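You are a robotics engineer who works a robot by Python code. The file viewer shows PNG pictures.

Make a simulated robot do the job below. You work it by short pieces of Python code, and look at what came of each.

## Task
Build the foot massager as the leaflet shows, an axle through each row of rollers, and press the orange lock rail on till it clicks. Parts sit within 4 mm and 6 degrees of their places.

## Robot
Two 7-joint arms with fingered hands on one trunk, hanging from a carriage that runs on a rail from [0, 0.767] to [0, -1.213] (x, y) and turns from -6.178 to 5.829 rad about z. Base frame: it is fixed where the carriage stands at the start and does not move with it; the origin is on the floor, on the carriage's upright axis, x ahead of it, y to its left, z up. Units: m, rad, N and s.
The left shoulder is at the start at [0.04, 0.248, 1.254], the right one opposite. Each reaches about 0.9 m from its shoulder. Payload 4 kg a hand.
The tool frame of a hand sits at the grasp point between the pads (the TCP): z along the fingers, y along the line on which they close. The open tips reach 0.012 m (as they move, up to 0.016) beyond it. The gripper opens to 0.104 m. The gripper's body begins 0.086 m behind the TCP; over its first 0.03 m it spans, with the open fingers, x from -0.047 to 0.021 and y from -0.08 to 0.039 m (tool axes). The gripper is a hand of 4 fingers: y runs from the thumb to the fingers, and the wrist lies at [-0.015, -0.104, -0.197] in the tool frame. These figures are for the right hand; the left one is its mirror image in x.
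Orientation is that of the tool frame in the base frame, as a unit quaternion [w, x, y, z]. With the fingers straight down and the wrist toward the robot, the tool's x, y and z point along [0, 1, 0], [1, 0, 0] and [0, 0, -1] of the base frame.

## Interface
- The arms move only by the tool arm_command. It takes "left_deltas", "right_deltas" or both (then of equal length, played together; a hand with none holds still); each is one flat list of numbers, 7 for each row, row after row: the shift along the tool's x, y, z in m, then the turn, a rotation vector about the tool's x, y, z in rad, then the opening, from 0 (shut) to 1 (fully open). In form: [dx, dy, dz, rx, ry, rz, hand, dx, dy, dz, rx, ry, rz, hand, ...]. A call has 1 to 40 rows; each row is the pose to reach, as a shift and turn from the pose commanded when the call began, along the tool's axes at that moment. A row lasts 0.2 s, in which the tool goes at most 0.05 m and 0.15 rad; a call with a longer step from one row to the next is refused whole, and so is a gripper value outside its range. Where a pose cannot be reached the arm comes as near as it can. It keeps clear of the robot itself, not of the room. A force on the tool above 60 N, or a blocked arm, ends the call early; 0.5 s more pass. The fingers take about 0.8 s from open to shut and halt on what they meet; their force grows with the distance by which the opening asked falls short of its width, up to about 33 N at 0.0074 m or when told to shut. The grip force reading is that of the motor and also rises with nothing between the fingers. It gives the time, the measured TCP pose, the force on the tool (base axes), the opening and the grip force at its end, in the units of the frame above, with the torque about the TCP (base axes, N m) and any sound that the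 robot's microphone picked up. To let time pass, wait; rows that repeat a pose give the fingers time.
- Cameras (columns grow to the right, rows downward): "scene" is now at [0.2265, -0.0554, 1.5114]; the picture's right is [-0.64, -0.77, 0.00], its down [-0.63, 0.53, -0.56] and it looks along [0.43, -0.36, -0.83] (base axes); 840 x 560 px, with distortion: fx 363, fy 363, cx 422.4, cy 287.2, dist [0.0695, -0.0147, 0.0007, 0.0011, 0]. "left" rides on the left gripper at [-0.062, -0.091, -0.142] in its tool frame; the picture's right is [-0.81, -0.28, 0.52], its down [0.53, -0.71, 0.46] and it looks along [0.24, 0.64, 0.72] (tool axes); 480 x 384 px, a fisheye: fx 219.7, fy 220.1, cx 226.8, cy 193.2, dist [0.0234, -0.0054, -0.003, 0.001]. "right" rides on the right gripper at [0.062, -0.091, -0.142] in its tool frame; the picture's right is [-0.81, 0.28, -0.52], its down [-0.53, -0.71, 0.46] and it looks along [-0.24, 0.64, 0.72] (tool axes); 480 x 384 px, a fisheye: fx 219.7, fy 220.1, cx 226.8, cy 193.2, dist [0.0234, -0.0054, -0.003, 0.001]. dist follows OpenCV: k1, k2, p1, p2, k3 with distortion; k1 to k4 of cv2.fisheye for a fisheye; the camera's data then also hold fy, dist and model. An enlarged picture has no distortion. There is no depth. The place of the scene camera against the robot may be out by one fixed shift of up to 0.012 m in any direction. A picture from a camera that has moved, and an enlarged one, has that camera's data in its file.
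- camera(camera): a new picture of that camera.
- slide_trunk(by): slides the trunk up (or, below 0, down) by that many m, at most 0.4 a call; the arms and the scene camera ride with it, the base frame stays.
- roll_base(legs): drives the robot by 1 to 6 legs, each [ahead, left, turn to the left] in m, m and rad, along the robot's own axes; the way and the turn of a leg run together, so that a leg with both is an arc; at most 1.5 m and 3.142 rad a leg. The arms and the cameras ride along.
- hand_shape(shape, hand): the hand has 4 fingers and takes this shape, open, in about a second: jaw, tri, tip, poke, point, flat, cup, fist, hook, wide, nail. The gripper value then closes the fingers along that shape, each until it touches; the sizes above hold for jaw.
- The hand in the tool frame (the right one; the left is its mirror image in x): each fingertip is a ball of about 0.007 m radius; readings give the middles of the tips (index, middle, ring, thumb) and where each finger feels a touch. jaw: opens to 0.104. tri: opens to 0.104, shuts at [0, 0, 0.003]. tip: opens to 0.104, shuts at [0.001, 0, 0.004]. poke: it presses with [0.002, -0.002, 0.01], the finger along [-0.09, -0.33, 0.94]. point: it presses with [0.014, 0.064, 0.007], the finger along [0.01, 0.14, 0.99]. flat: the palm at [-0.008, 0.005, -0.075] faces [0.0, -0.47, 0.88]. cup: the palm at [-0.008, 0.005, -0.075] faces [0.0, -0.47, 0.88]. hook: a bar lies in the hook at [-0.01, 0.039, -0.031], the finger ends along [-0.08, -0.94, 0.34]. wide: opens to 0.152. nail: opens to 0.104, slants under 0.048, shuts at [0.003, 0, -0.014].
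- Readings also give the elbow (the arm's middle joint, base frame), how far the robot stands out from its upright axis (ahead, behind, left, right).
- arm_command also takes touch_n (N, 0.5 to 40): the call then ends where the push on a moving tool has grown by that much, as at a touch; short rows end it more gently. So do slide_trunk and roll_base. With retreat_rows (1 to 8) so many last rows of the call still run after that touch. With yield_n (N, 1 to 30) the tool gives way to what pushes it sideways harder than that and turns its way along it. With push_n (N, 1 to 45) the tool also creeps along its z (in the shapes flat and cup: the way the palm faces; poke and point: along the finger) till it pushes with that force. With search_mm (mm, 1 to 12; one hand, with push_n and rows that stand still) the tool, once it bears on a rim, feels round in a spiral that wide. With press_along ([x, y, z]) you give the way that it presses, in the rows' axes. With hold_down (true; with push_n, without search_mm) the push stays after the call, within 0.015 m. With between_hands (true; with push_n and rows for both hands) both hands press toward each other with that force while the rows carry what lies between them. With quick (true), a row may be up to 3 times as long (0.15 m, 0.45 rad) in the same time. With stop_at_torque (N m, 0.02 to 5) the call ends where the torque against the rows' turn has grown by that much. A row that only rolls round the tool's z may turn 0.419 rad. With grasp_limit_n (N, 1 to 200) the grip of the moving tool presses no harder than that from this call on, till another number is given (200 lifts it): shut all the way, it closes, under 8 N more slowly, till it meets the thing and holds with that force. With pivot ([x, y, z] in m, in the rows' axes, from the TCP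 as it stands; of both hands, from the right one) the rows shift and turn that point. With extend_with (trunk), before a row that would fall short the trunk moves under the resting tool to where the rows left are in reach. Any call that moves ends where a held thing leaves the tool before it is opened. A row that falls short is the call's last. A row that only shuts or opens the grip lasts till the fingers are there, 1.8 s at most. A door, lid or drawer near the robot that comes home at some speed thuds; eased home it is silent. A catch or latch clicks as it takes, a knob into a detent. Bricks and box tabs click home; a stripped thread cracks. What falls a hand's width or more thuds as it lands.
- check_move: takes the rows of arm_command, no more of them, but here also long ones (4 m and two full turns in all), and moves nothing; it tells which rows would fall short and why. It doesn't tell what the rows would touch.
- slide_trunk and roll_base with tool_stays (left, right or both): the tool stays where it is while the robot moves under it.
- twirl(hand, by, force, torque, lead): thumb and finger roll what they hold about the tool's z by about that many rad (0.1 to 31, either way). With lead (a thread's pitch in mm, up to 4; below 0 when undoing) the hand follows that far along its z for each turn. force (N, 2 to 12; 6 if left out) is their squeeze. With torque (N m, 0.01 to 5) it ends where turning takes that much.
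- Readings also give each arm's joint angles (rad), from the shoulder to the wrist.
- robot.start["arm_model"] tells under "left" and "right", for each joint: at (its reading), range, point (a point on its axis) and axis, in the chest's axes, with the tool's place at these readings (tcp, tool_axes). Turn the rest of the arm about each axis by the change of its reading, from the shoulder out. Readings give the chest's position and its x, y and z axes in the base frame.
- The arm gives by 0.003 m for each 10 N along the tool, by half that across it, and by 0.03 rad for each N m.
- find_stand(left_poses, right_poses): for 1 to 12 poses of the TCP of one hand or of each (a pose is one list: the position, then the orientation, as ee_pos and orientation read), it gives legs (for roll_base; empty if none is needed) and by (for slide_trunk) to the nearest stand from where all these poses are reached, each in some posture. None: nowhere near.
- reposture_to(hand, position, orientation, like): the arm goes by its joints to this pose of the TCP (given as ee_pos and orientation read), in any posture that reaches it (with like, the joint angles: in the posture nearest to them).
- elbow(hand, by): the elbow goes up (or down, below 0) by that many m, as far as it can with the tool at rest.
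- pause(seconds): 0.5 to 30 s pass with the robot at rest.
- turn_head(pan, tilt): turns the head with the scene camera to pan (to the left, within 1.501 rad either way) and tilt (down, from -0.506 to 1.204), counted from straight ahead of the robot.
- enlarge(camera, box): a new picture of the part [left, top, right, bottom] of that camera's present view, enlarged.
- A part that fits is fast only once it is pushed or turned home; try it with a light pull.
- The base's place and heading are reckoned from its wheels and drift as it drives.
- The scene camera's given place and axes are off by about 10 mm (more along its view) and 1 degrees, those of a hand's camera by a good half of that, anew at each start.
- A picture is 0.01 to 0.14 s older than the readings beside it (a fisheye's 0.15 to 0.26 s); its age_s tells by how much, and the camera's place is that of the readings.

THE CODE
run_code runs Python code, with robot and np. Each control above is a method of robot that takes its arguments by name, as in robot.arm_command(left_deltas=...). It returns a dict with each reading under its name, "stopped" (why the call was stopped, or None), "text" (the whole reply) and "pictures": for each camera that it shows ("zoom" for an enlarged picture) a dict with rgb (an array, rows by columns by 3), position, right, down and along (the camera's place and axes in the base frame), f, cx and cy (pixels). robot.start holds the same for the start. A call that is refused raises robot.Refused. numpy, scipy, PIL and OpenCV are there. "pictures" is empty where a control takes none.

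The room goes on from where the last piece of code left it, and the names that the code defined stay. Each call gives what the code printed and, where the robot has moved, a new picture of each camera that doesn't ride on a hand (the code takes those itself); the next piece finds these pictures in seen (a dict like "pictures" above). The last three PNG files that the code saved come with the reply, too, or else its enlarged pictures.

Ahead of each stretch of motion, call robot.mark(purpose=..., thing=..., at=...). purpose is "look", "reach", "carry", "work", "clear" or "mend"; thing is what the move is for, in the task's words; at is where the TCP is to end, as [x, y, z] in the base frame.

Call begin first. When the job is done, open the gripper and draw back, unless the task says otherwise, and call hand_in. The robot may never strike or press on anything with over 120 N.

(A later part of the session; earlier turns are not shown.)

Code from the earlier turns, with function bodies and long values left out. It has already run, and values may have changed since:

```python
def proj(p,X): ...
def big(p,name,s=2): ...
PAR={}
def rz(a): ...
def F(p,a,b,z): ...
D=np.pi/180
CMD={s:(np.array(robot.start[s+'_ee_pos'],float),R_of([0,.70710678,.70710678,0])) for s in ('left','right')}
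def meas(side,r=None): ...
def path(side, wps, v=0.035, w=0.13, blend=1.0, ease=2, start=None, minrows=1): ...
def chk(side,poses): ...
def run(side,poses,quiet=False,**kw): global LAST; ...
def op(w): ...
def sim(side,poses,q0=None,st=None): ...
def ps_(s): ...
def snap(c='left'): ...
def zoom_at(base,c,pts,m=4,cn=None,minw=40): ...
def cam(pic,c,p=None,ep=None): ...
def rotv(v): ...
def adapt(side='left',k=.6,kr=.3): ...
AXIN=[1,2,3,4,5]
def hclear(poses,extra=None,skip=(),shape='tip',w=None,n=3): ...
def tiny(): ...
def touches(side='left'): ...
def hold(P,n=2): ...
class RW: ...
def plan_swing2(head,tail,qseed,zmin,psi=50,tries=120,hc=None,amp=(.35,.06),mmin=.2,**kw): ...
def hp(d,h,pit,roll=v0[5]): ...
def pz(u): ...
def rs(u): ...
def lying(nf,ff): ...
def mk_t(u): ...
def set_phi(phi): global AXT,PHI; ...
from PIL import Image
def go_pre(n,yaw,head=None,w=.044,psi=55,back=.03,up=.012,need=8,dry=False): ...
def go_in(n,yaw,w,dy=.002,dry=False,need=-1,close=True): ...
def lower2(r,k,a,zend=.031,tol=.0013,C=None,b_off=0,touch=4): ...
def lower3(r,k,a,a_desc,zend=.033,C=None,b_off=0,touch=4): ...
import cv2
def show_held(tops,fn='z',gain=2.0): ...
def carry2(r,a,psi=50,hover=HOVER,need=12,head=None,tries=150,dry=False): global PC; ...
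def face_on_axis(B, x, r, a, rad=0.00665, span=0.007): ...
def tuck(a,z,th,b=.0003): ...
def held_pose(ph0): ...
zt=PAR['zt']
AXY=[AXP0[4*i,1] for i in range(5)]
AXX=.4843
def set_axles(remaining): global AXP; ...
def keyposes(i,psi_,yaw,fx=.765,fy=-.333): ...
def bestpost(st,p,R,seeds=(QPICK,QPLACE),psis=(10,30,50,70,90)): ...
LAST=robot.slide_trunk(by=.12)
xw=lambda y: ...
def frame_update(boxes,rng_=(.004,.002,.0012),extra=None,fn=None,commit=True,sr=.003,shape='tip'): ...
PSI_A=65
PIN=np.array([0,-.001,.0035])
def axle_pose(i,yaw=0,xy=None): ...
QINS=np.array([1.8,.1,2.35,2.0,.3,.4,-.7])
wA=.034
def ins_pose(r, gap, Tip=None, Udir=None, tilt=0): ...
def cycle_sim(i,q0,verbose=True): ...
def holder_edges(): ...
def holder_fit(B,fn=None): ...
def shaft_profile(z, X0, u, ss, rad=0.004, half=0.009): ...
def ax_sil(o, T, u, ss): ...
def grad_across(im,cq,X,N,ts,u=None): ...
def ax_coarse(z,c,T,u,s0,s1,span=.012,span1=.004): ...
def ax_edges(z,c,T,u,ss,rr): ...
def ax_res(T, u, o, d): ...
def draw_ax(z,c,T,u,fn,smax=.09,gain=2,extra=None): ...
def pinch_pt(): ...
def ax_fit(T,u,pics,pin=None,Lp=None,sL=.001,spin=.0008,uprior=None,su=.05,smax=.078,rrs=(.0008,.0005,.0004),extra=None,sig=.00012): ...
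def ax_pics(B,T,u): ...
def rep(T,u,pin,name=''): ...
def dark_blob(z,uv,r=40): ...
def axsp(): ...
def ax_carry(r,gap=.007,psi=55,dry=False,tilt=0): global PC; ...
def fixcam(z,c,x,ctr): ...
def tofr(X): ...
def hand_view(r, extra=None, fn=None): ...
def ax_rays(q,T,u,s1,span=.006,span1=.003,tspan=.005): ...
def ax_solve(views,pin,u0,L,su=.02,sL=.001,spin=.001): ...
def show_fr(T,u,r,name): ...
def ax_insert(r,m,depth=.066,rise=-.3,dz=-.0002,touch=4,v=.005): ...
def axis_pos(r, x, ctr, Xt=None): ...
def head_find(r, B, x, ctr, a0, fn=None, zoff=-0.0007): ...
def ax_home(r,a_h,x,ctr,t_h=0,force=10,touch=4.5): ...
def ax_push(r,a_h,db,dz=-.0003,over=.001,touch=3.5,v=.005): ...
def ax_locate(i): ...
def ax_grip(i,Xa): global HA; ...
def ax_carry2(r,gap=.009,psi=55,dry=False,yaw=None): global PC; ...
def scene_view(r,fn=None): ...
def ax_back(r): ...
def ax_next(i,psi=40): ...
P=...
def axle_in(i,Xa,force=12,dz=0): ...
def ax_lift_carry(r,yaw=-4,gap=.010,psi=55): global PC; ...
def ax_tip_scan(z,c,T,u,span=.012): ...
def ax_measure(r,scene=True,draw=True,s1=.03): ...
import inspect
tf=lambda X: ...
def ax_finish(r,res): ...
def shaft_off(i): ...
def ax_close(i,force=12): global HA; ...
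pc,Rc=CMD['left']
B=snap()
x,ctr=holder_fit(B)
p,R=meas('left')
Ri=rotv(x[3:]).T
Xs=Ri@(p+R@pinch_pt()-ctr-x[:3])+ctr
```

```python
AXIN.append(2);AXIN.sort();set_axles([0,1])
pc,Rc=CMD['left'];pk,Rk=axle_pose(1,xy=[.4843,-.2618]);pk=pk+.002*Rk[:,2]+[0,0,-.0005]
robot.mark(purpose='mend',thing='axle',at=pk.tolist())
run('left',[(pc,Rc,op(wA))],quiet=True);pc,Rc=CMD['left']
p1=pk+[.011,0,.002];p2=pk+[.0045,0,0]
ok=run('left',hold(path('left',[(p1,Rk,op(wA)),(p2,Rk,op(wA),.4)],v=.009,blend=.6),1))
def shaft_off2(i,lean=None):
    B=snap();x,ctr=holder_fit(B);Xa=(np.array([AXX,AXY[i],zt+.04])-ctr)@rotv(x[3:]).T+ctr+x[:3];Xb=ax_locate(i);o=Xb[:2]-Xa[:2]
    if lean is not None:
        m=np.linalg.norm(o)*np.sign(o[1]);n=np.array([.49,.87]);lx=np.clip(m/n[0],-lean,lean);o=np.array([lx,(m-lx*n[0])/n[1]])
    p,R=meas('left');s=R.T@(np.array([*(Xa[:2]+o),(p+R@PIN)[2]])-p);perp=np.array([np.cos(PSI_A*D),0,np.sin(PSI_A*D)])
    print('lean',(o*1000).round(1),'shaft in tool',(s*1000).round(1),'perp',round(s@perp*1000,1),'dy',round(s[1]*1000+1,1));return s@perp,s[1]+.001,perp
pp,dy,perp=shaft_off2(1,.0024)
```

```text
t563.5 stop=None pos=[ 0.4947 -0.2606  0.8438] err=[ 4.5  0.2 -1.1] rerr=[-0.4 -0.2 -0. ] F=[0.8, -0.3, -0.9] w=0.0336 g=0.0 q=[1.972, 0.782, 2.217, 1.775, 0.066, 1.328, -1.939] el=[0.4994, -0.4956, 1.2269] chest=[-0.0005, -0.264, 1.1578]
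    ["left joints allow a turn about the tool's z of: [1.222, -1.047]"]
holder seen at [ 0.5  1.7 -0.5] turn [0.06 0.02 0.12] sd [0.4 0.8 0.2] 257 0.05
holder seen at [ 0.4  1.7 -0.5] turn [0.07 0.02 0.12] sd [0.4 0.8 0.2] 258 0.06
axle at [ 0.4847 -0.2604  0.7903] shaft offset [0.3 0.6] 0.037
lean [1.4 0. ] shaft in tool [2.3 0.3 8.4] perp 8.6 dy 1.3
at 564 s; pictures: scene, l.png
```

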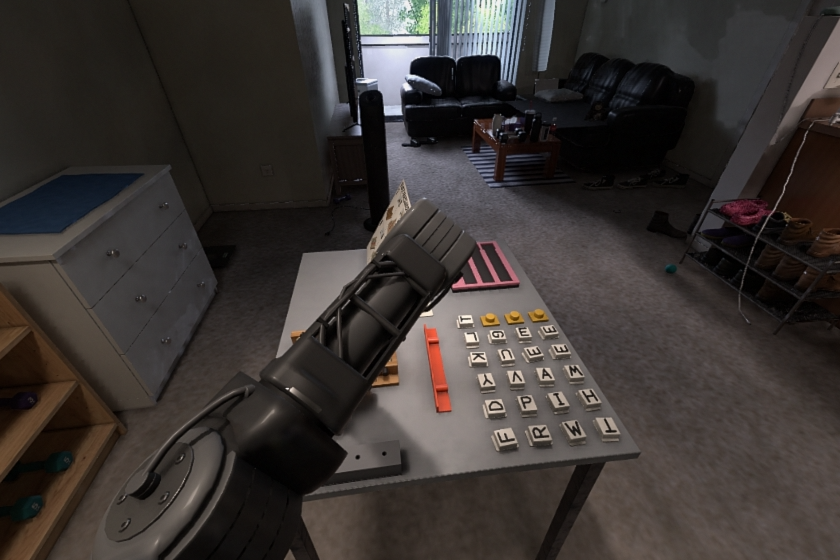

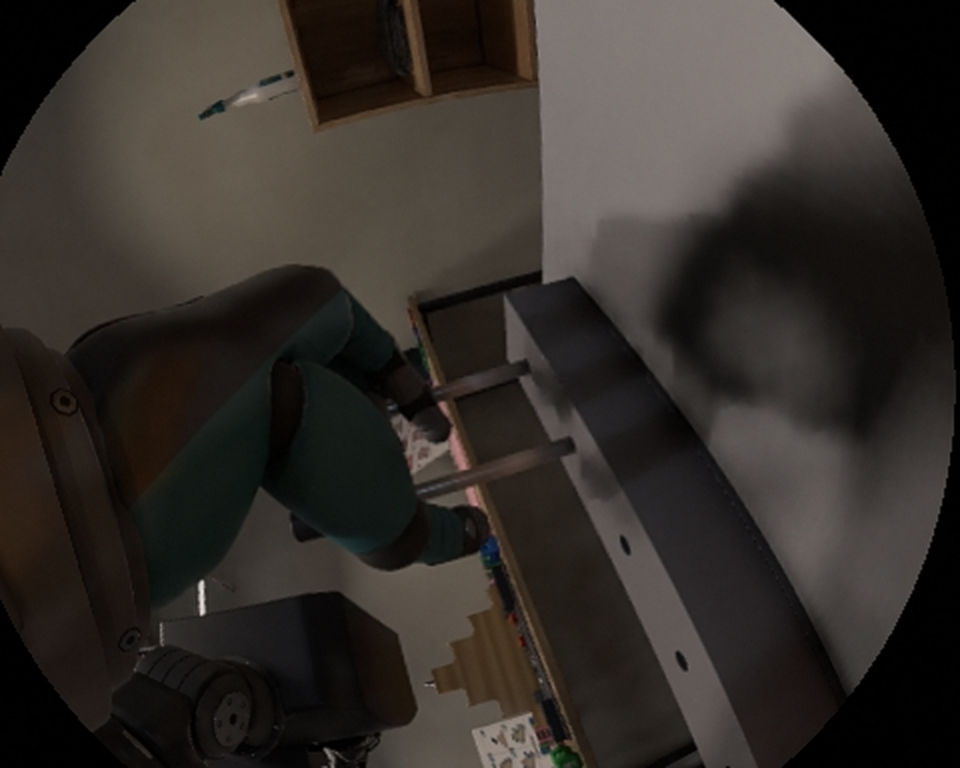

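```python
adapt(k=1,kr=.5);pc,Rc=CMD['left'];d=Rc@(.0052*perp+[0,.0006,0])
run('left',hold([(pc+.4*d,Rc,op(wA)),(pc+.75*d,Rc,op(wA)),(pc+d,Rc,op(wA))],2))
pp,dy,perp=shaft_off2(1,.0024)
```

```text
t564.6 stop=None pos=[ 0.4894 -0.2614  0.8445] err=[-0.1 -1.4  0.7] rerr=[-0.2 -0.1 -0. ] F=[-0.6, 0.0, 0.1] w=0.0336 g=0.0 q=[1.977, 0.775, 2.217, 1.792, 0.068, 1.318, -1.939] el=[0.497, -0.497, 1.2252] chest=[-0.0004, -0.2639, 1.1578]
    ["left joints allow a turn about the tool's z of: [1.222, -1.047]"]
holder seen at [2.2 1.5 0.5] turn [0.07 0.02 0.09] sd [0.4 0.8 0.2] 251 0.05
holder seen at [2.2 1.5 0.5] turn [0.07 0.02 0.1 ] sd [0.4 0.8 0.2] 251 0.05
axle at [ 0.4865 -0.2606  0.7913] shaft offset [0.3 0.6] 0.036
lean [1.5 0. ] shaft in tool [-0.7  0.8  1.9] perp 1.4 dy 1.8
at 565 s; pictures: scene, l.png
```

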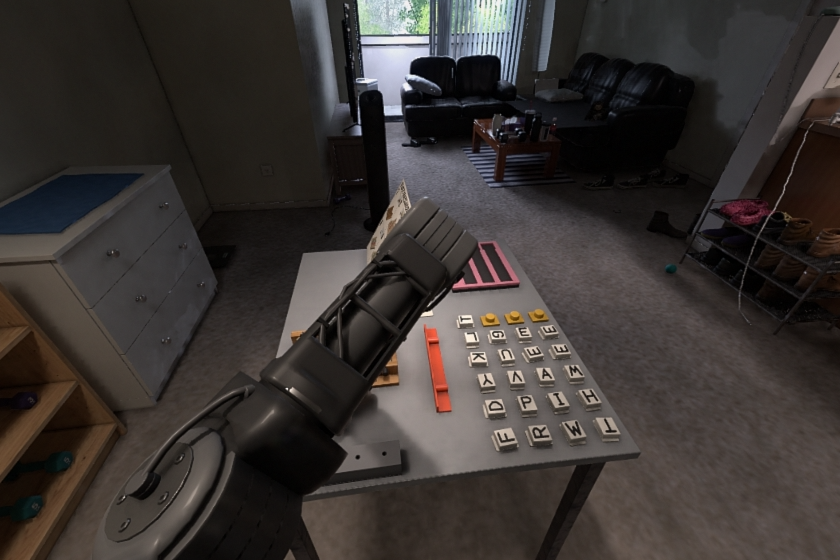

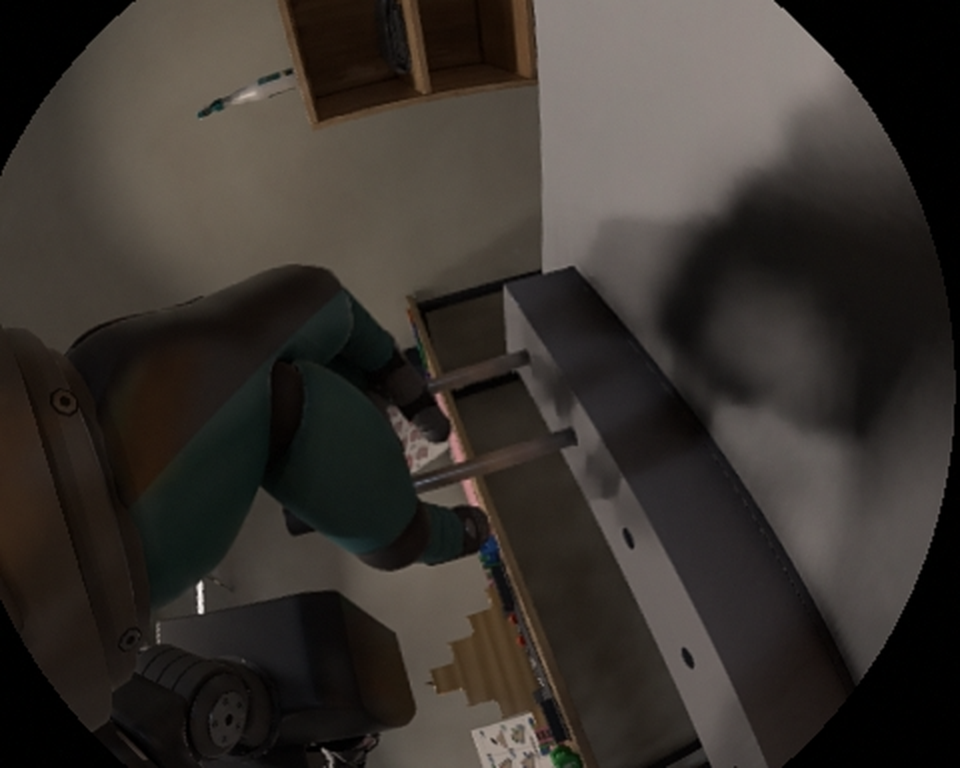

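```python
def gripinfo():
    tt=touches();ft=np.array(LAST['left_fingertips'])[[0,3]];perp=np.array([np.cos(PSI_A*D),0,np.sin(PSI_A*D)])
    print('tips',(ft*1000).round(1).tolist(),'touch',[(t*1000).round(1).tolist() for t in tt])
    if len(tt)==2:
        print('inside by',[round((f-t)@perp*1000,1) for f,t in zip(ft,tt)],'sep',round(np.linalg.norm(tt[0]-tt[1])*1000,1),'F',LAST.get('left_mean force'))
pc,Rc=CMD['left'];run('left',[(pc,Rc,0.)]*3,grasp_limit_n=5);gripinfo();tiny()
```

```text
t567.5 stop=None pos=[ 0.4896 -0.2612  0.8448] err=[ 0.1 -1.2  1. ] rerr=[-0.2 -0.1 -0. ] F=[2.8, -0.4, 0.4] w=0.0045 g=5.4 q=[1.977, 0.773, 2.215, 1.794, 0.068, 1.316, -1.939] el=[0.497, -0.497, 1.2252] chest=[0.0, -0.264, 1.1578]
    ['left_touch: [[0.0001, 0.0025, 0.0054], -, -, [-0.0006, -0.0038, 0.0052]]', "left joints allow a turn about the tool's z of: [1.222, -1.047]"]
tips [[-2.6, 5.7, 3.1], [-1.4, -9.3, 1.8]] touch [[0.1, 2.5, 5.4], [-0.6, -3.8, 5.2]]
inside by [np.float64(-3.2), np.float64(-3.4)] sep 6.3 F [0.56, 0.02, 0.01]
at 567 s; pictures: scene, t.png
```

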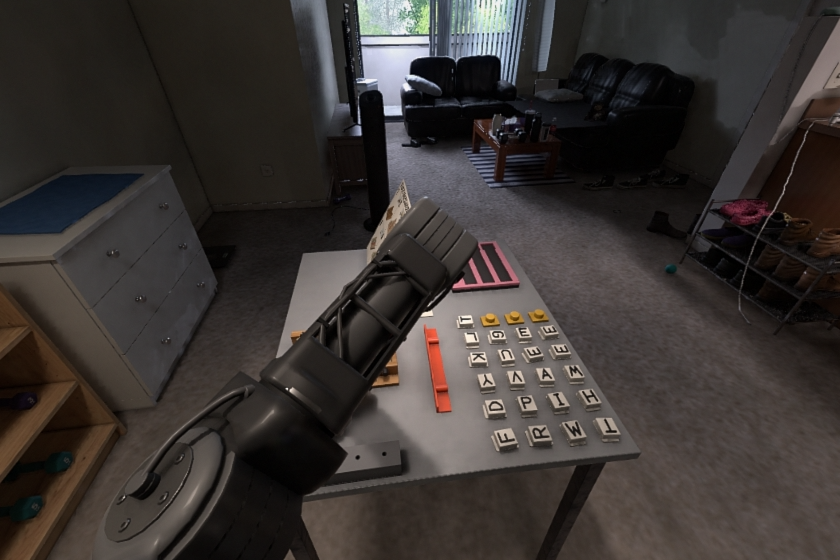

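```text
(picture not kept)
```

```python
pc,Rc=CMD['left'];d=Rc@(.004*perp)
run('left',[(pc,Rc,op(.016))],quiet=True)
run('left',hold([(pc+.4*d,Rc,op(.016)),(pc+.75*d,Rc,op(.016)),(pc+d,Rc,op(.016))],2))
pp,dy,perp=shaft_off2(1,.0035)
```

```text
t570.1 stop=None pos=[ 0.4836 -0.259   0.8439] err=[-1.9  1.   0.1] rerr=[-0.2 -0.1 -0. ] F=[-0.4, 0.7, 0.7] w=0.0184 g=0.1 q=[1.979, 0.77, 2.218, 1.81, 0.07, 1.306, -1.936] el=[0.4996, -0.4965, 1.2272] chest=[-0.0005, -0.264, 1.1578]
    ["left joints allow a turn about the tool's z of: [1.222, -1.222]"]
holder seen at [1.2 1.2 0.2] turn [0.07 0.   0.1 ] sd [0.5 1.  0.2] 244 0.04
holder seen at [1.3 1.1 0.2] turn [0.07 0.   0.12] sd [0.5 1.  0.2] 244 0.04
axle at [ 0.4856 -0.2609  0.791 ] shaft offset [-0.6 -1.1] 0.036
lean [-2.7  0. ] shaft in tool [-1.  -1.8  1.3] perp 0.7 dy -0.8
at 570 s; pictures: scene, l.png
```

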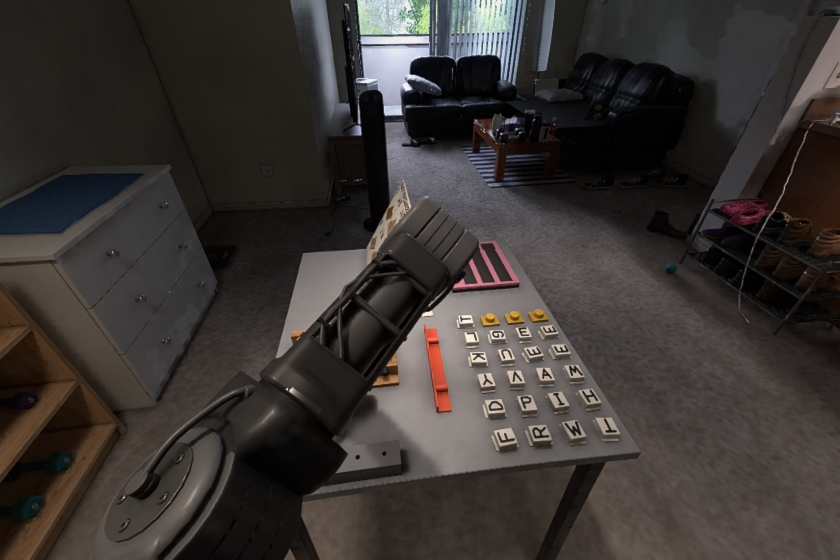

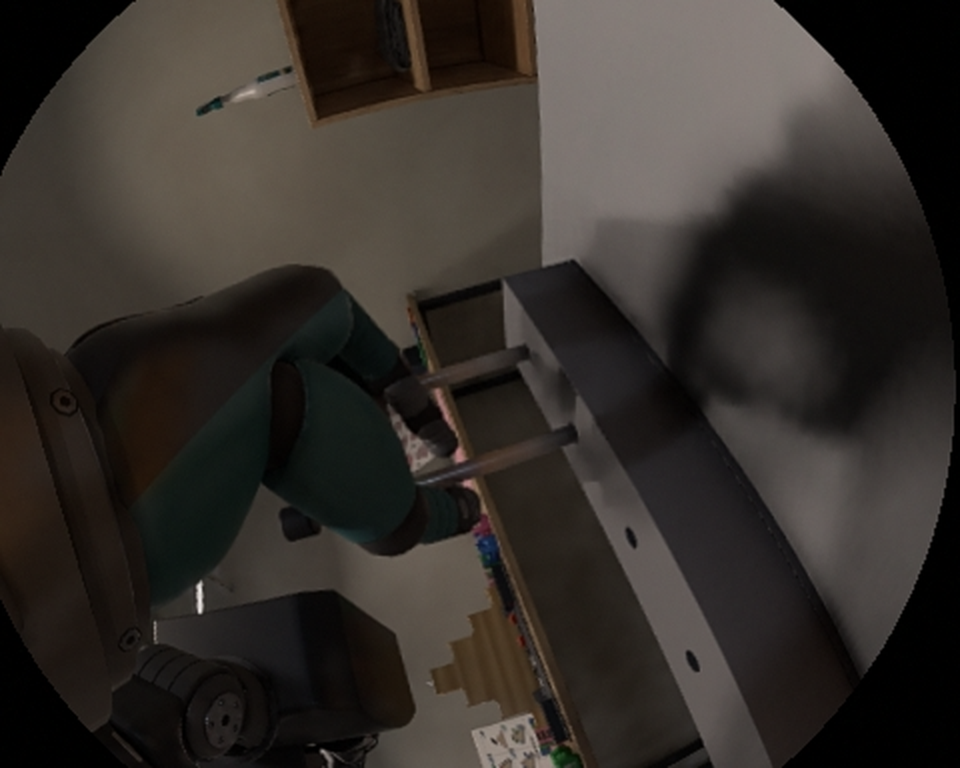

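```python
pc,Rc=CMD['left'];run('left',[(pc,Rc,0.)]*3,grasp_limit_n=6);gripinfo();tiny()
```

```text
t571.6 stop=None pos=[ 0.4837 -0.259   0.8438] err=[-1.8  1.   0. ] rerr=[-0.2 -0.1 -0. ] F=[0.7, 0.1, 0.5] w=0.0071 g=6.0 q=[1.979, 0.77, 2.218, 1.81, 0.07, 1.306, -1.936] el=[0.4996, -0.4965, 1.2272] chest=[-0.0005, -0.264, 1.1578]
    ['left_touch: [[-0.001, 0.0023, 0.0033], -, -, [0.0003, -0.0038, 0.002]]', "left joints allow a turn about the tool's z of: [1.222, -1.222]"]
tips [[-1.0, 8.2, 4.1], [0.0, -9.6, 1.7]] touch [[-1.0, 2.3, 3.3], [0.3, -3.8, 2.0]]
inside by [np.float64(0.7), np.float64(-0.4)] sep 6.4 F [0.23, 0.05, -0.04]
at 572 s; pictures: scene, t.png
```

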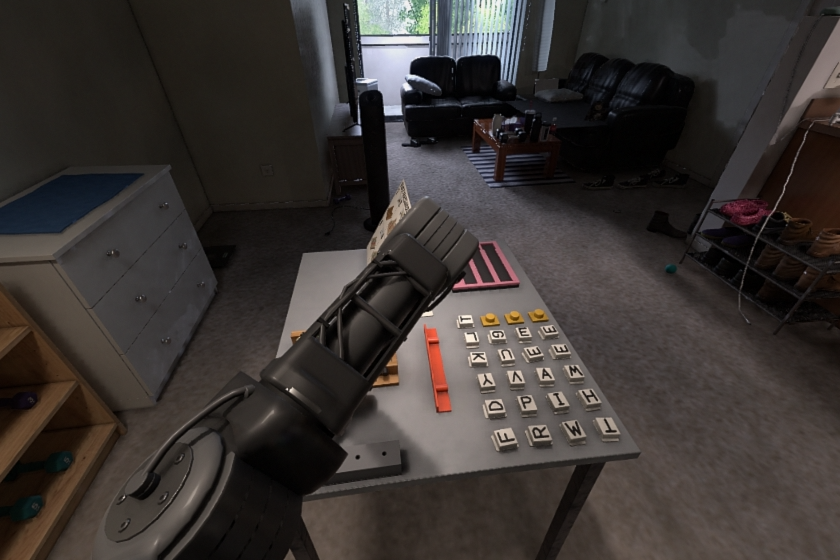

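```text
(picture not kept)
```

```python
B=snap();x,ctr=holder_fit(B);p,R=meas('left');pt=pinch_pt()
Xb=(np.array([AXX,AXY[1],zt+.006])-ctr)@rotv(x[3:]).T+ctr+x[:3];Tt=R.T@(Xb-p);L=float(np.linalg.norm(Tt-pt));U=(Tt-pt)/L
print('L',round(L*1000,1),'psi',round(np.degrees(np.arctan2(-U[0],U[2])),1),'yaw',round(np.degrees(np.arcsin(U[1])),1))
HA=dict(T=Tt,U=U,L=L);AXIN.remove(2);set_axles([0]);adapt(k=.6,kr=.5)
pc,Rc=CMD['left'];robot.mark(purpose='carry',thing='axle to row 2',at=ins_pose(2,.010)[0].tolist())
ok=run('left',hold(path('left',[(pc+[.003,-.0005,.001],Rc),(pc+[.0035,-.0005,.024],Rc)],v=.007,blend=.5),2),touch_n=6,grasp_limit_n=10);gripinfo();B=snap();big(B,'l')
```

```text
holder seen at [1.2 1.1 0.2] turn [0.07 0.01 0.12] sd [0.5 1.  0.2] 242 0.04
L 85.5 psi 67.5 yaw -0.3
t573.4 stop=None pos=[ 0.4871 -0.2615  0.8689] err=[-0.8 -1.6  1.1] rerr=[-0.1 -0.  -0. ] F=[-0.7, 0.7, -0.4] w=0.006 g=9.8 q=[2.028, 0.723, 2.149, 1.843, 0.066, 1.333, -1.969] el=[0.4877, -0.5002, 1.2434] chest=[-0.0005, -0.2639, 1.1578]
    ['left_touch: [[-0.0016, 0.0028, 0.0021], -, -, [-0.0007, -0.0048, 0.0017]]', "left joints allow a turn about the tool's z of: [1.222, -1.047]"]
tips [[-2.0, 8.6, 3.3], [-0.3, -10.0, 2.9]] touch [[-1.6, 2.8, 2.1], [-0.7, -4.8, 1.7]]
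inside by [np.float64(0.9), np.float64(1.3)] sep 7.7 F [0.05, 0.33, -0.45]
at 573 s; pictures: scene, l.png
```

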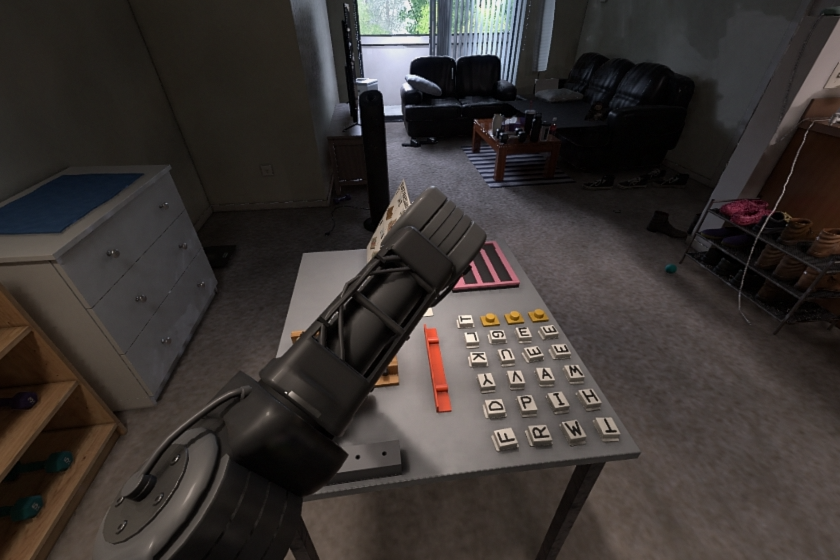

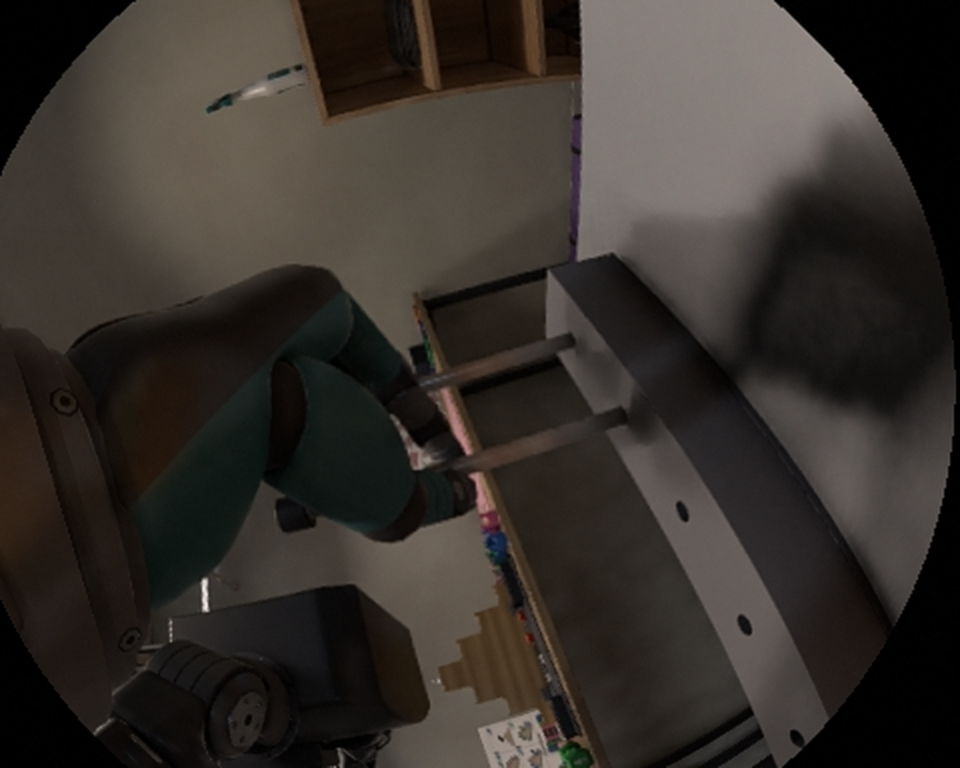

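```python
def ax_carry(r,yaw=-2,gap=.011,psi=55,ps_=66.5,dL=.002):
    global PC
    pt=pinch_pt();U=np.array([-np.sin(ps_*D),np.tan(yaw*D),np.cos(ps_*D)]);HA['U']=U/np.linalg.norm(U);HA['L']+=dL;HA['T']=pt+HA['L']*HA['U']
    pc,Rc=CMD['left'];ps,Rs=ins_pose(r,gap,HA['T'],HA['U'])
    head=[(pc+[0,0,.026],Rc,None,.35),(pc+[.003,0,.038],Rc,None,.5)];tail=[(ps+[-.001,0,.035],Rs),(ps,Rs,None,.45)]
    PC=plan_swing2(head,tail,QINS,zt+.10,psi=psi,tries=60,hc=(18,5,5,dict(extra=axsp(),w=.012)))
    c=hclear(PC[4:],extra=axsp(),w=.012,n=4);c2=hclear(PC[5:-5],extra=axsp(),w=.012,n=2);t=chk('left',PC).split('\n')[0];print(c,c2,t)
    if 'every' not in t or c[0][0]<4 or c2[0][0]<12: return False
    return run('left',hold(PC,2))
ok=ax_carry(2);print(ok);gripinfo();tiny()
```

```text
plan 1.75 [ 0.05  0.02 -0.2  -0.3   0.86 -0.57  0.15 -0.54 -0.76 -0.84] 23 rows psi 50 {'e': np.float64(0.0001), 'm': 0.18, 'c': 0.117, 'q': array([ 1.88,  0.38,  2.33,  2.3 ,  0.57, -0.06, -1.15]), 'el': array([ 0.4 , -0.58,  1.23]), 'dq': 0.16}
[(9, 'nearwall', 18, 25), (11, 'holder', 17, 39), (17, 'base', 18, 25), (21, 'table', 18, 4)] [(25, 'ax1', 0, 0), (31, 'r21', 12, 25)] every row is in reach
t579.1 stop=None pos=[ 0.5971 -0.2686  0.7861] err=[ 3.5 -0.9  1.6] rerr=[0.4 0.3 0.1] F=[1.1, -0.5, -0.8] w=0.0056 g=9.3 q=[1.876, 0.375, 2.321, 2.29, 0.529, -0.037, -1.11] el=[0.3929, -0.5829, 1.2246] chest=[-0.0005, -0.264, 1.1578]
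    ['left_touch: [[-0.0021, 0.0034, 0.0027], -, -, [-0.0016, -0.0029, 0.0022]]', "left joints allow a turn about the tool's z of: [5.934, -4.363]"]
True
tips [[-0.2, 8.2, 4.4], [-0.8, -9.3, 2.6]] touch [[-2.1, 3.4, 2.7], [-1.6, -2.9, 2.2]]
inside by [np.float64(2.3), np.float64(0.7)] sep 6.3 F [-0.01, -0.17, -0.64]
at 579 s; pictures: scene, t.png
```

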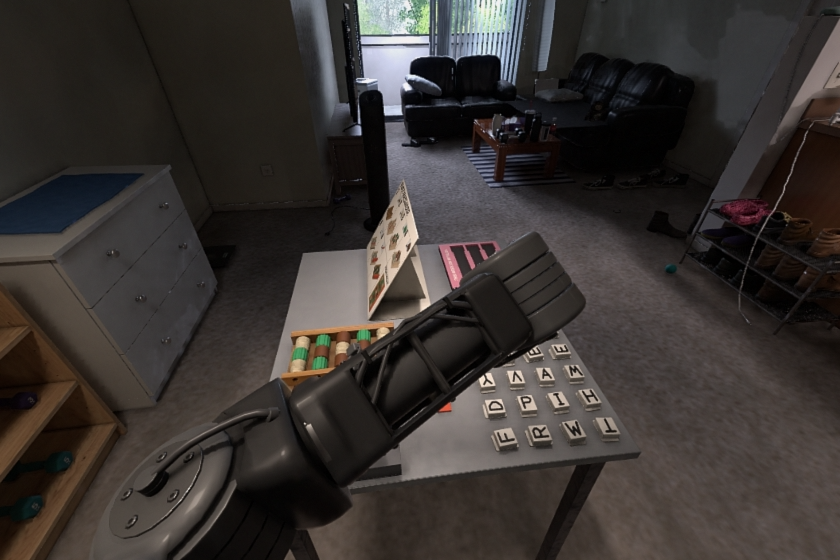

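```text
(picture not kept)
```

```python
def ax_meas2(r,Ls=(.083,.086,.089,.092)):
    global MZ
    p,R=meas('left');B,x,ctr=hand_view(r,extra=axsp());Ri=rotv(x[3:]).T;tf=lambda X:Ri@(X-ctr-x[:3])+ctr
    pin=tf(p+R@(HA['T']-HA['L']*HA['U']));u0=Ri@R@HA['U'];T0=pin+HA['L']*u0
    print('pin',((tofr(pin)-[-PAR['G']-PAR['Tn'],(3-r)*PAR['P'],PAR['Hh']])*1000).round(1),'L',HA['L'])
    z=fixcam(zoom_at(B,'left',np.array([p+R@(HA['T']+.012*HA['U']),p+R@(HA['T']-.075*HA['U'])]),m=8),'left',x,ctr);vh=ax_rays(z,T0,u0,.07,span=.008,tspan=.011)
    T,u=ax_solve([(vh,.0002)],pin,u0,HA['L'],su=.04);show_fr(T,u,r,'hand')
    S,xs,cs=scene_view(r);zs=fixcam(zoom_at(S,'scene',np.array([T+.025*u,T-.04*u]),m=10,cn='scene0'),'scene0',xs,cs)
    im=cv2.resize(np.clip(255*(zs['rgb']/255.*1.4)**.8,0,255).astype(np.uint8),None,fx=1.5,fy=1.5,interpolation=cv2.INTER_CUBIC);cq=cam(zs,'id')
    for Lx in Ls:
        Tg,ug=ax_solve([(vh,.0002)],pin,u0,Lx,su=.1,sL=.0003,spin=.0005);show_fr(Tg,ug,r,f'L{Lx}')
        a,b=proj(cq,Tg[None])[0]*1.5+.25;cv2.circle(im,(int(round(a)),int(round(b))),3,(255,0,0),-1);cv2.putText(im,str(round(Lx*1000)),(int(a)+5,int(b)-5),0,.5,(255,255,0))
    Image.fromarray(im).save('s0.png');draw_ax(z,'id',T,u,'z',smax=.075,gain=1.4)
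    MZ=dict(vh=vh,pin=pin,u0=u0,zs=zs,z=z,R=R,Ri=Ri,r=r)
def ax_take(Lx,refine=True):
    M=MZ;T2,u2=ax_solve([(M['vh'],.0002)],M['pin'],M['u0'],Lx,su=.1,sL=.0003,spin=.0005)
    if refine:
        vs=ax_rays(M['zs'],T2,u2,refine if refine is not True else .025,span=.002,span1=.002,tspan=.003);T2,u2=ax_solve([(M['vh'],.0002),(vs,.0004)],M['pin'],M['u0'],Lx,su=.06,sL=.003)
        draw_ax(M['zs'],'id',T2,u2,'s',smax=.05,gain=1.4)
    L=float(np.linalg.norm(T2-M['pin']));m=show_fr(T2,u2,M['r'],f'take L {L*1000:.1f}');ptl=HA['T']-HA['L']*HA['U'];HA['L']=L;HA['U']=M['R'].T@M['Ri'].T@u2;HA['T']=ptl+L*HA['U'];return m
ax_meas2(2)
```

```text
hand: frame at [-0.2  0.7  1.8] turn [ 0.02  0.03 -0.03] sd [0.1 0.2 0.2] 556 0.1
pin [-94.8  -1.6  -0.3] L 0.08749171137830246
hand tip from hole (a,b,z) [-7.1 -0.4  0.1] yaw 3.07 rise 1.4
scene: frame at [0.1 7.  2.3] turn [ 0.01 -0.07 -0.03] sd [2.2 0.9 2.4] 62 0.15
L0.083 tip from hole (a,b,z) [-12.4  -6.    9.6] yaw -1.25 rise 7.79
L0.086 tip from hole (a,b,z) [-8.8 -2.4  3.2] yaw 1.16 rise 3.24
L0.089 tip from hole (a,b,z) [-5.8  0.6 -2.1] yaw 3.03 rise -0.33
L0.092 tip from hole (a,b,z) [-3.2  3.3 -6.9] yaw 4.57 rise -3.29
at 579 s; pictures: s0.png, z.png
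```

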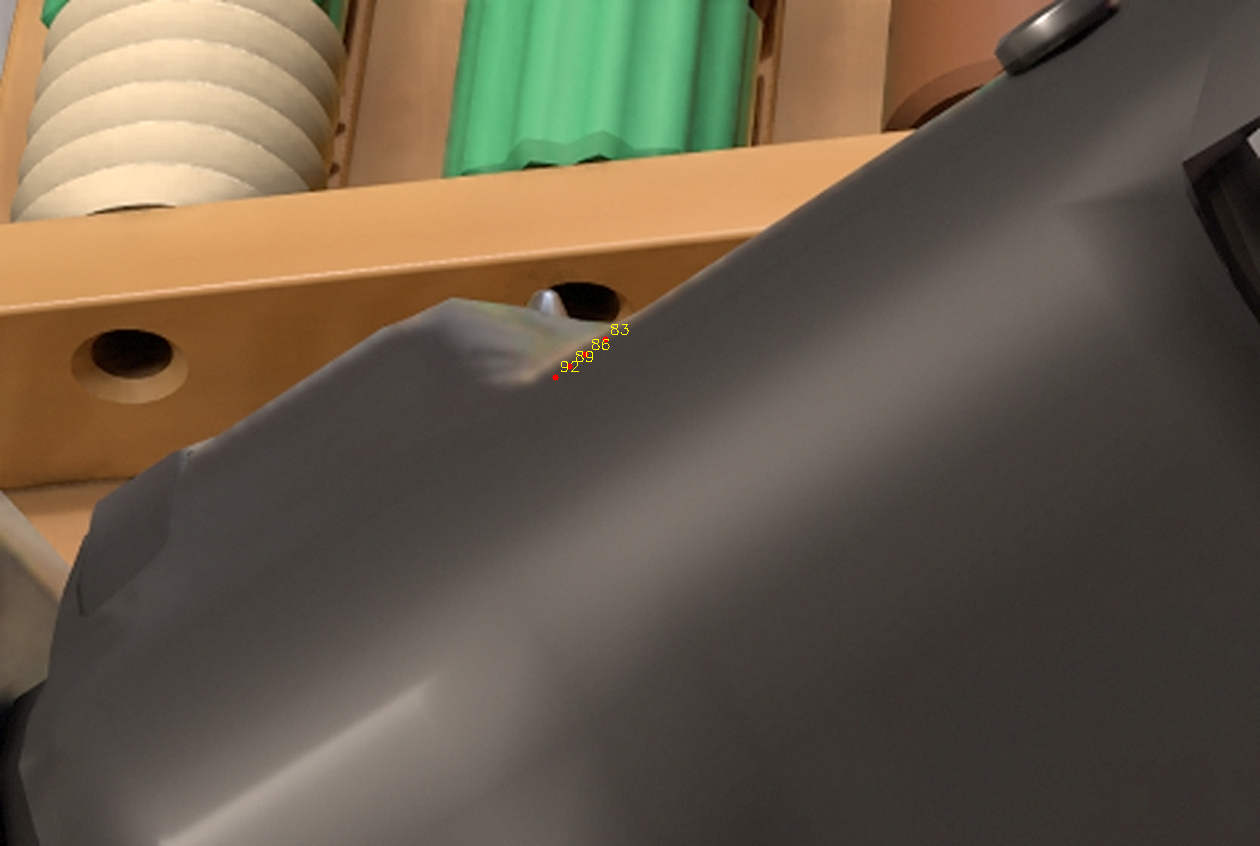

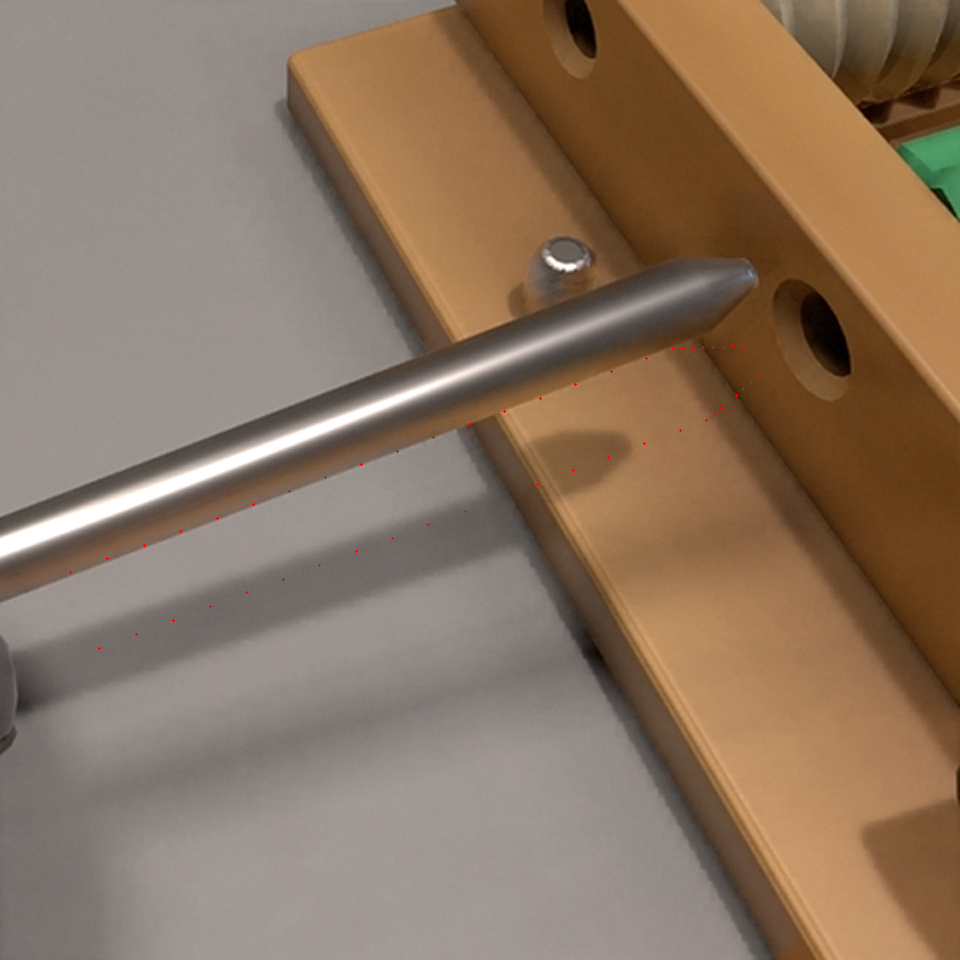

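```python
def ray_id(q,u,v):
    c=cam(q,'id');d=np.array(c['along'])+np.array(c['right'])*(u-c['cx'])/c['f']+np.array(c['down'])*(v-c['cy'])/c['f'];return np.array(c['position']),d/np.linalg.norm(d)
def tri2(rays):
    A=sum(np.eye(3)-np.outer(d,d) for o,d in rays);b=sum((np.eye(3)-np.outer(d,d))@o for o,d in rays);X=np.linalg.solve(A,b);return X,[round(np.linalg.norm(np.cross(X-o,d))*1000,2) for o,d in rays]
M=MZ;rs=ray_id(M['zs'],547/1.5,293/1.5)
X,e=tri2([ray_id(M['z'],750/2,273/2),rs]);ug=(X-M['pin'])/np.linalg.norm(X-M['pin']);print(e,np.linalg.norm(X-M['pin']));show_fr(X,ug,2,'picked')
vh=ax_rays(M['z'],X,ug,.07,span=.002,span1=.002,tspan=.003);M['vh']=vh
X,e=tri2([(vh['o'],vh['d']),rs]);Lx=np.linalg.norm(X-M['pin']);print(e,Lx);show_fr(X,ug,2,'rays')
m=ax_take(Lx,refine=False);T2=F(PAR,-PAR['G']-PAR['Tn'],PAR['P'],PAR['Hh'])+rz(PAR['fyaw'])@m[0];u2=rz(PAR['fyaw'])@m[1]
draw_ax(M['z'],'id',T2,u2,'z',smax=.075,gain=1.4);draw_ax(M['zs'],'id',T2,u2,'s',smax=.05,gain=1.4)
```

```text
[np.float64(0.14), np.float64(0.14)] 0.08575151500323207
picked tip from hole (a,b,z) [-10.8  -0.6  16.6] yaw 0.72 rise 11.36
[np.float64(0.85), np.float64(0.85)] 0.08543173440509294
rays tip from hole (a,b,z) [-11.   -0.8  15.9] yaw 0.72 rise 11.36
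take L 85.5 tip from hole (a,b,z) [-10.5   0.   13.7] yaw 0.17 rise 8.87
at 579 s; pictures: z.png, s.png
```

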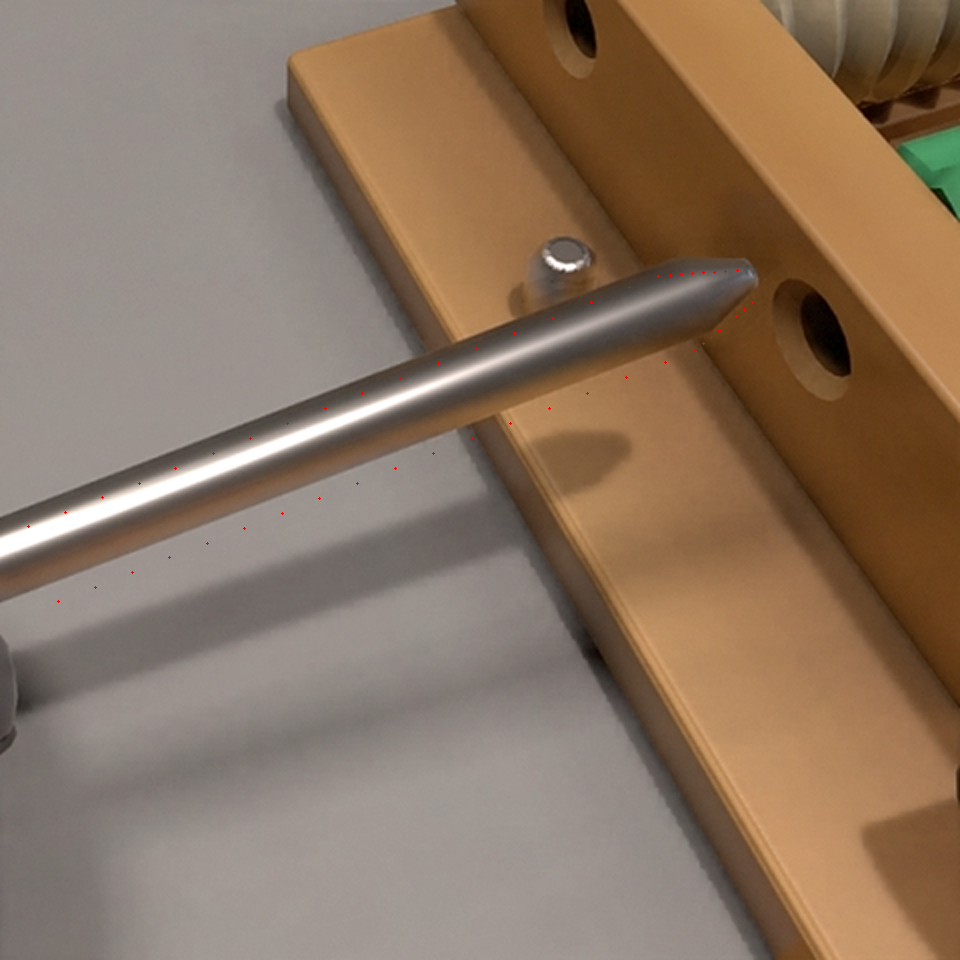

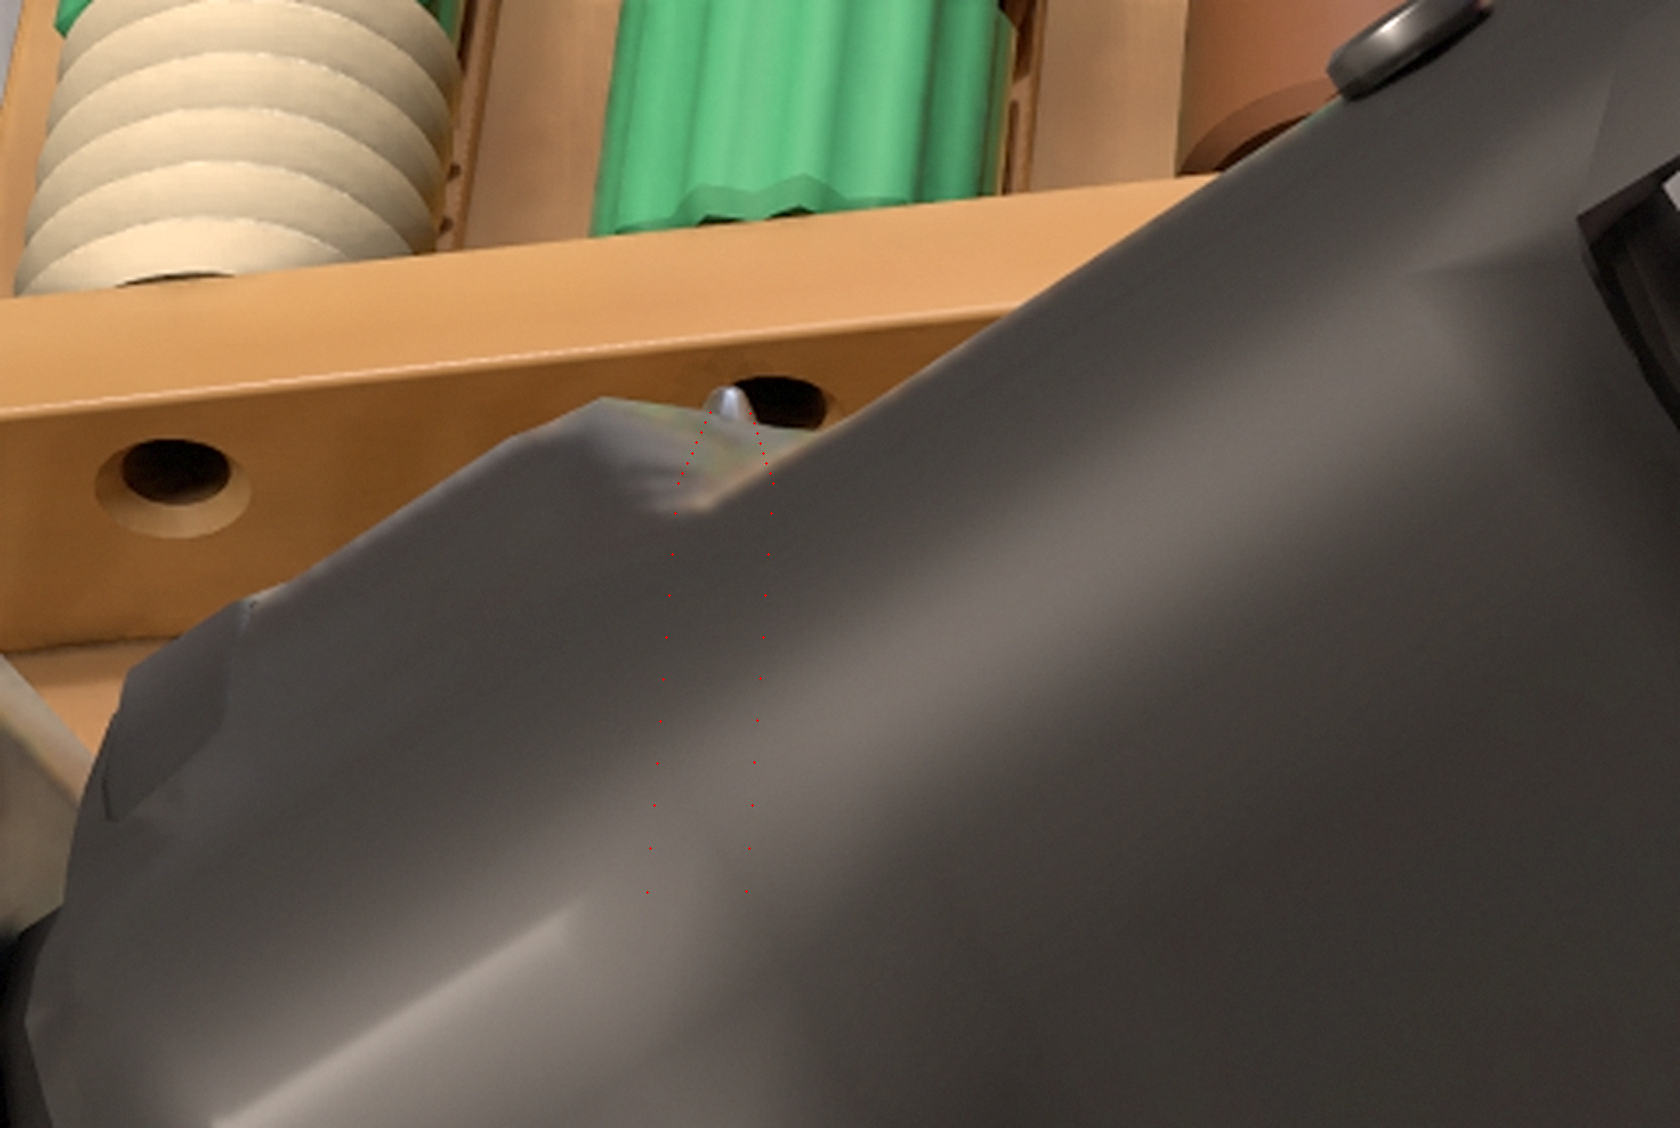

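```python
def ax_set(X,pin):
    M=MZ;L=float(np.linalg.norm(X-pin));u=(X-pin)/L;m=show_fr(X,u,M['r'],f'set L {L*1000:.1f}');ptl=HA['T']-HA['L']*HA['U'];HA['L']=L;HA['U']=M['R'].T@M['Ri'].T@u;HA['T']=ptl+L*HA['U'];return m
def ax_align(r,m,d=-.006,rise=0,dz=0):
    l,vv=m;pc,Rc=CMD['left'];Rz=rz(PAR['fyaw']);u=Rz@vv;want=Rz@np.array([np.cos(rise*D),0,np.sin(rise*D)]);ax=np.cross(u,want);ax*=np.arcsin(np.linalg.norm(ax))/np.linalg.norm(ax);dR=rotv(ax)
    Tc=pc+Rc@(HA['T']-HA['L']*HA['U'])+HA['L']*u;R2=dR@Rc;T0=Tc-Rz@l+[0,0,dz];pose=lambda d:(T0+d*want+dR@(pc-Tc),R2)
    return path('left',[(*pose(d),None,1)],v=.005,w=.05,blend=.6),pose
X,e=tri2([ray_id(M['z'],750/2,273/2),rs]);m=ax_set(X,M['pin'])
P,pose=ax_align(2,m);print(len(P),P[-1][0]-CMD['left'][0],chk('left',P+[(*pose(d_),None) for d_ in (.02,.05,.078)]).split('\n')[0])
print(hclear(P+[(*pose(d_),None) for d_ in (.02,.05,.074)],w=.008,n=5))
```

```text
set L 85.8 tip from hole (a,b,z) [-10.8  -0.6  16.6] yaw 0.72 rise 11.36
Traceback (most recent call last):
  File "code308", line 8, in <module>
    P,pose=ax_align(2,m);print(len(P),P[-1][0]-CMD['left'][0],chk('left',P+[(*pose(d_),None) for d_ in (.02,.05,.078)]).split('\n')[0])
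                                                              ~~~^^^^^^^^^^^^^^^^^^^^^^^^^^^^^^^^^^^^^^^^^^^^^^^^^^^^^^
  File "code20", line 45, in chk
    return robot.check_move(**{side+'_deltas':rows(side,ps)})['text']
                                              ~~~~^^^^^^^^^
  File "code20", line 35, in rows
    prev=rv;fl+=[*(R0.T@(p-p0)),*rv,float(np.clip(o,0,1))]
                                          ~~~~~~~^^^^^^^
TypeError: '>=' not supported between instances of 'NoneType' and 'int'
at 579 s; pictures: none, as the robot has not moved
```

```python
PP=P+[(*pose(d_),0.) for d_ in (.02,.05,.076)]
print(len(P),P[-1][0]-CMD['left'][0],chk('left',PP).split('\n')[0])
print(hclear(PP,w=.008,n=5));print(sim('left',PP) if False else '')
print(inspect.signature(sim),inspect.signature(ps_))
```

```text
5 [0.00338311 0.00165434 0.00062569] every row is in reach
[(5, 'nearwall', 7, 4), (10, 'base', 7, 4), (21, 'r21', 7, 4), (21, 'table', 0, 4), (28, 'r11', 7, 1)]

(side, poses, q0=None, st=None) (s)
at 579 s; pictures: scene
```

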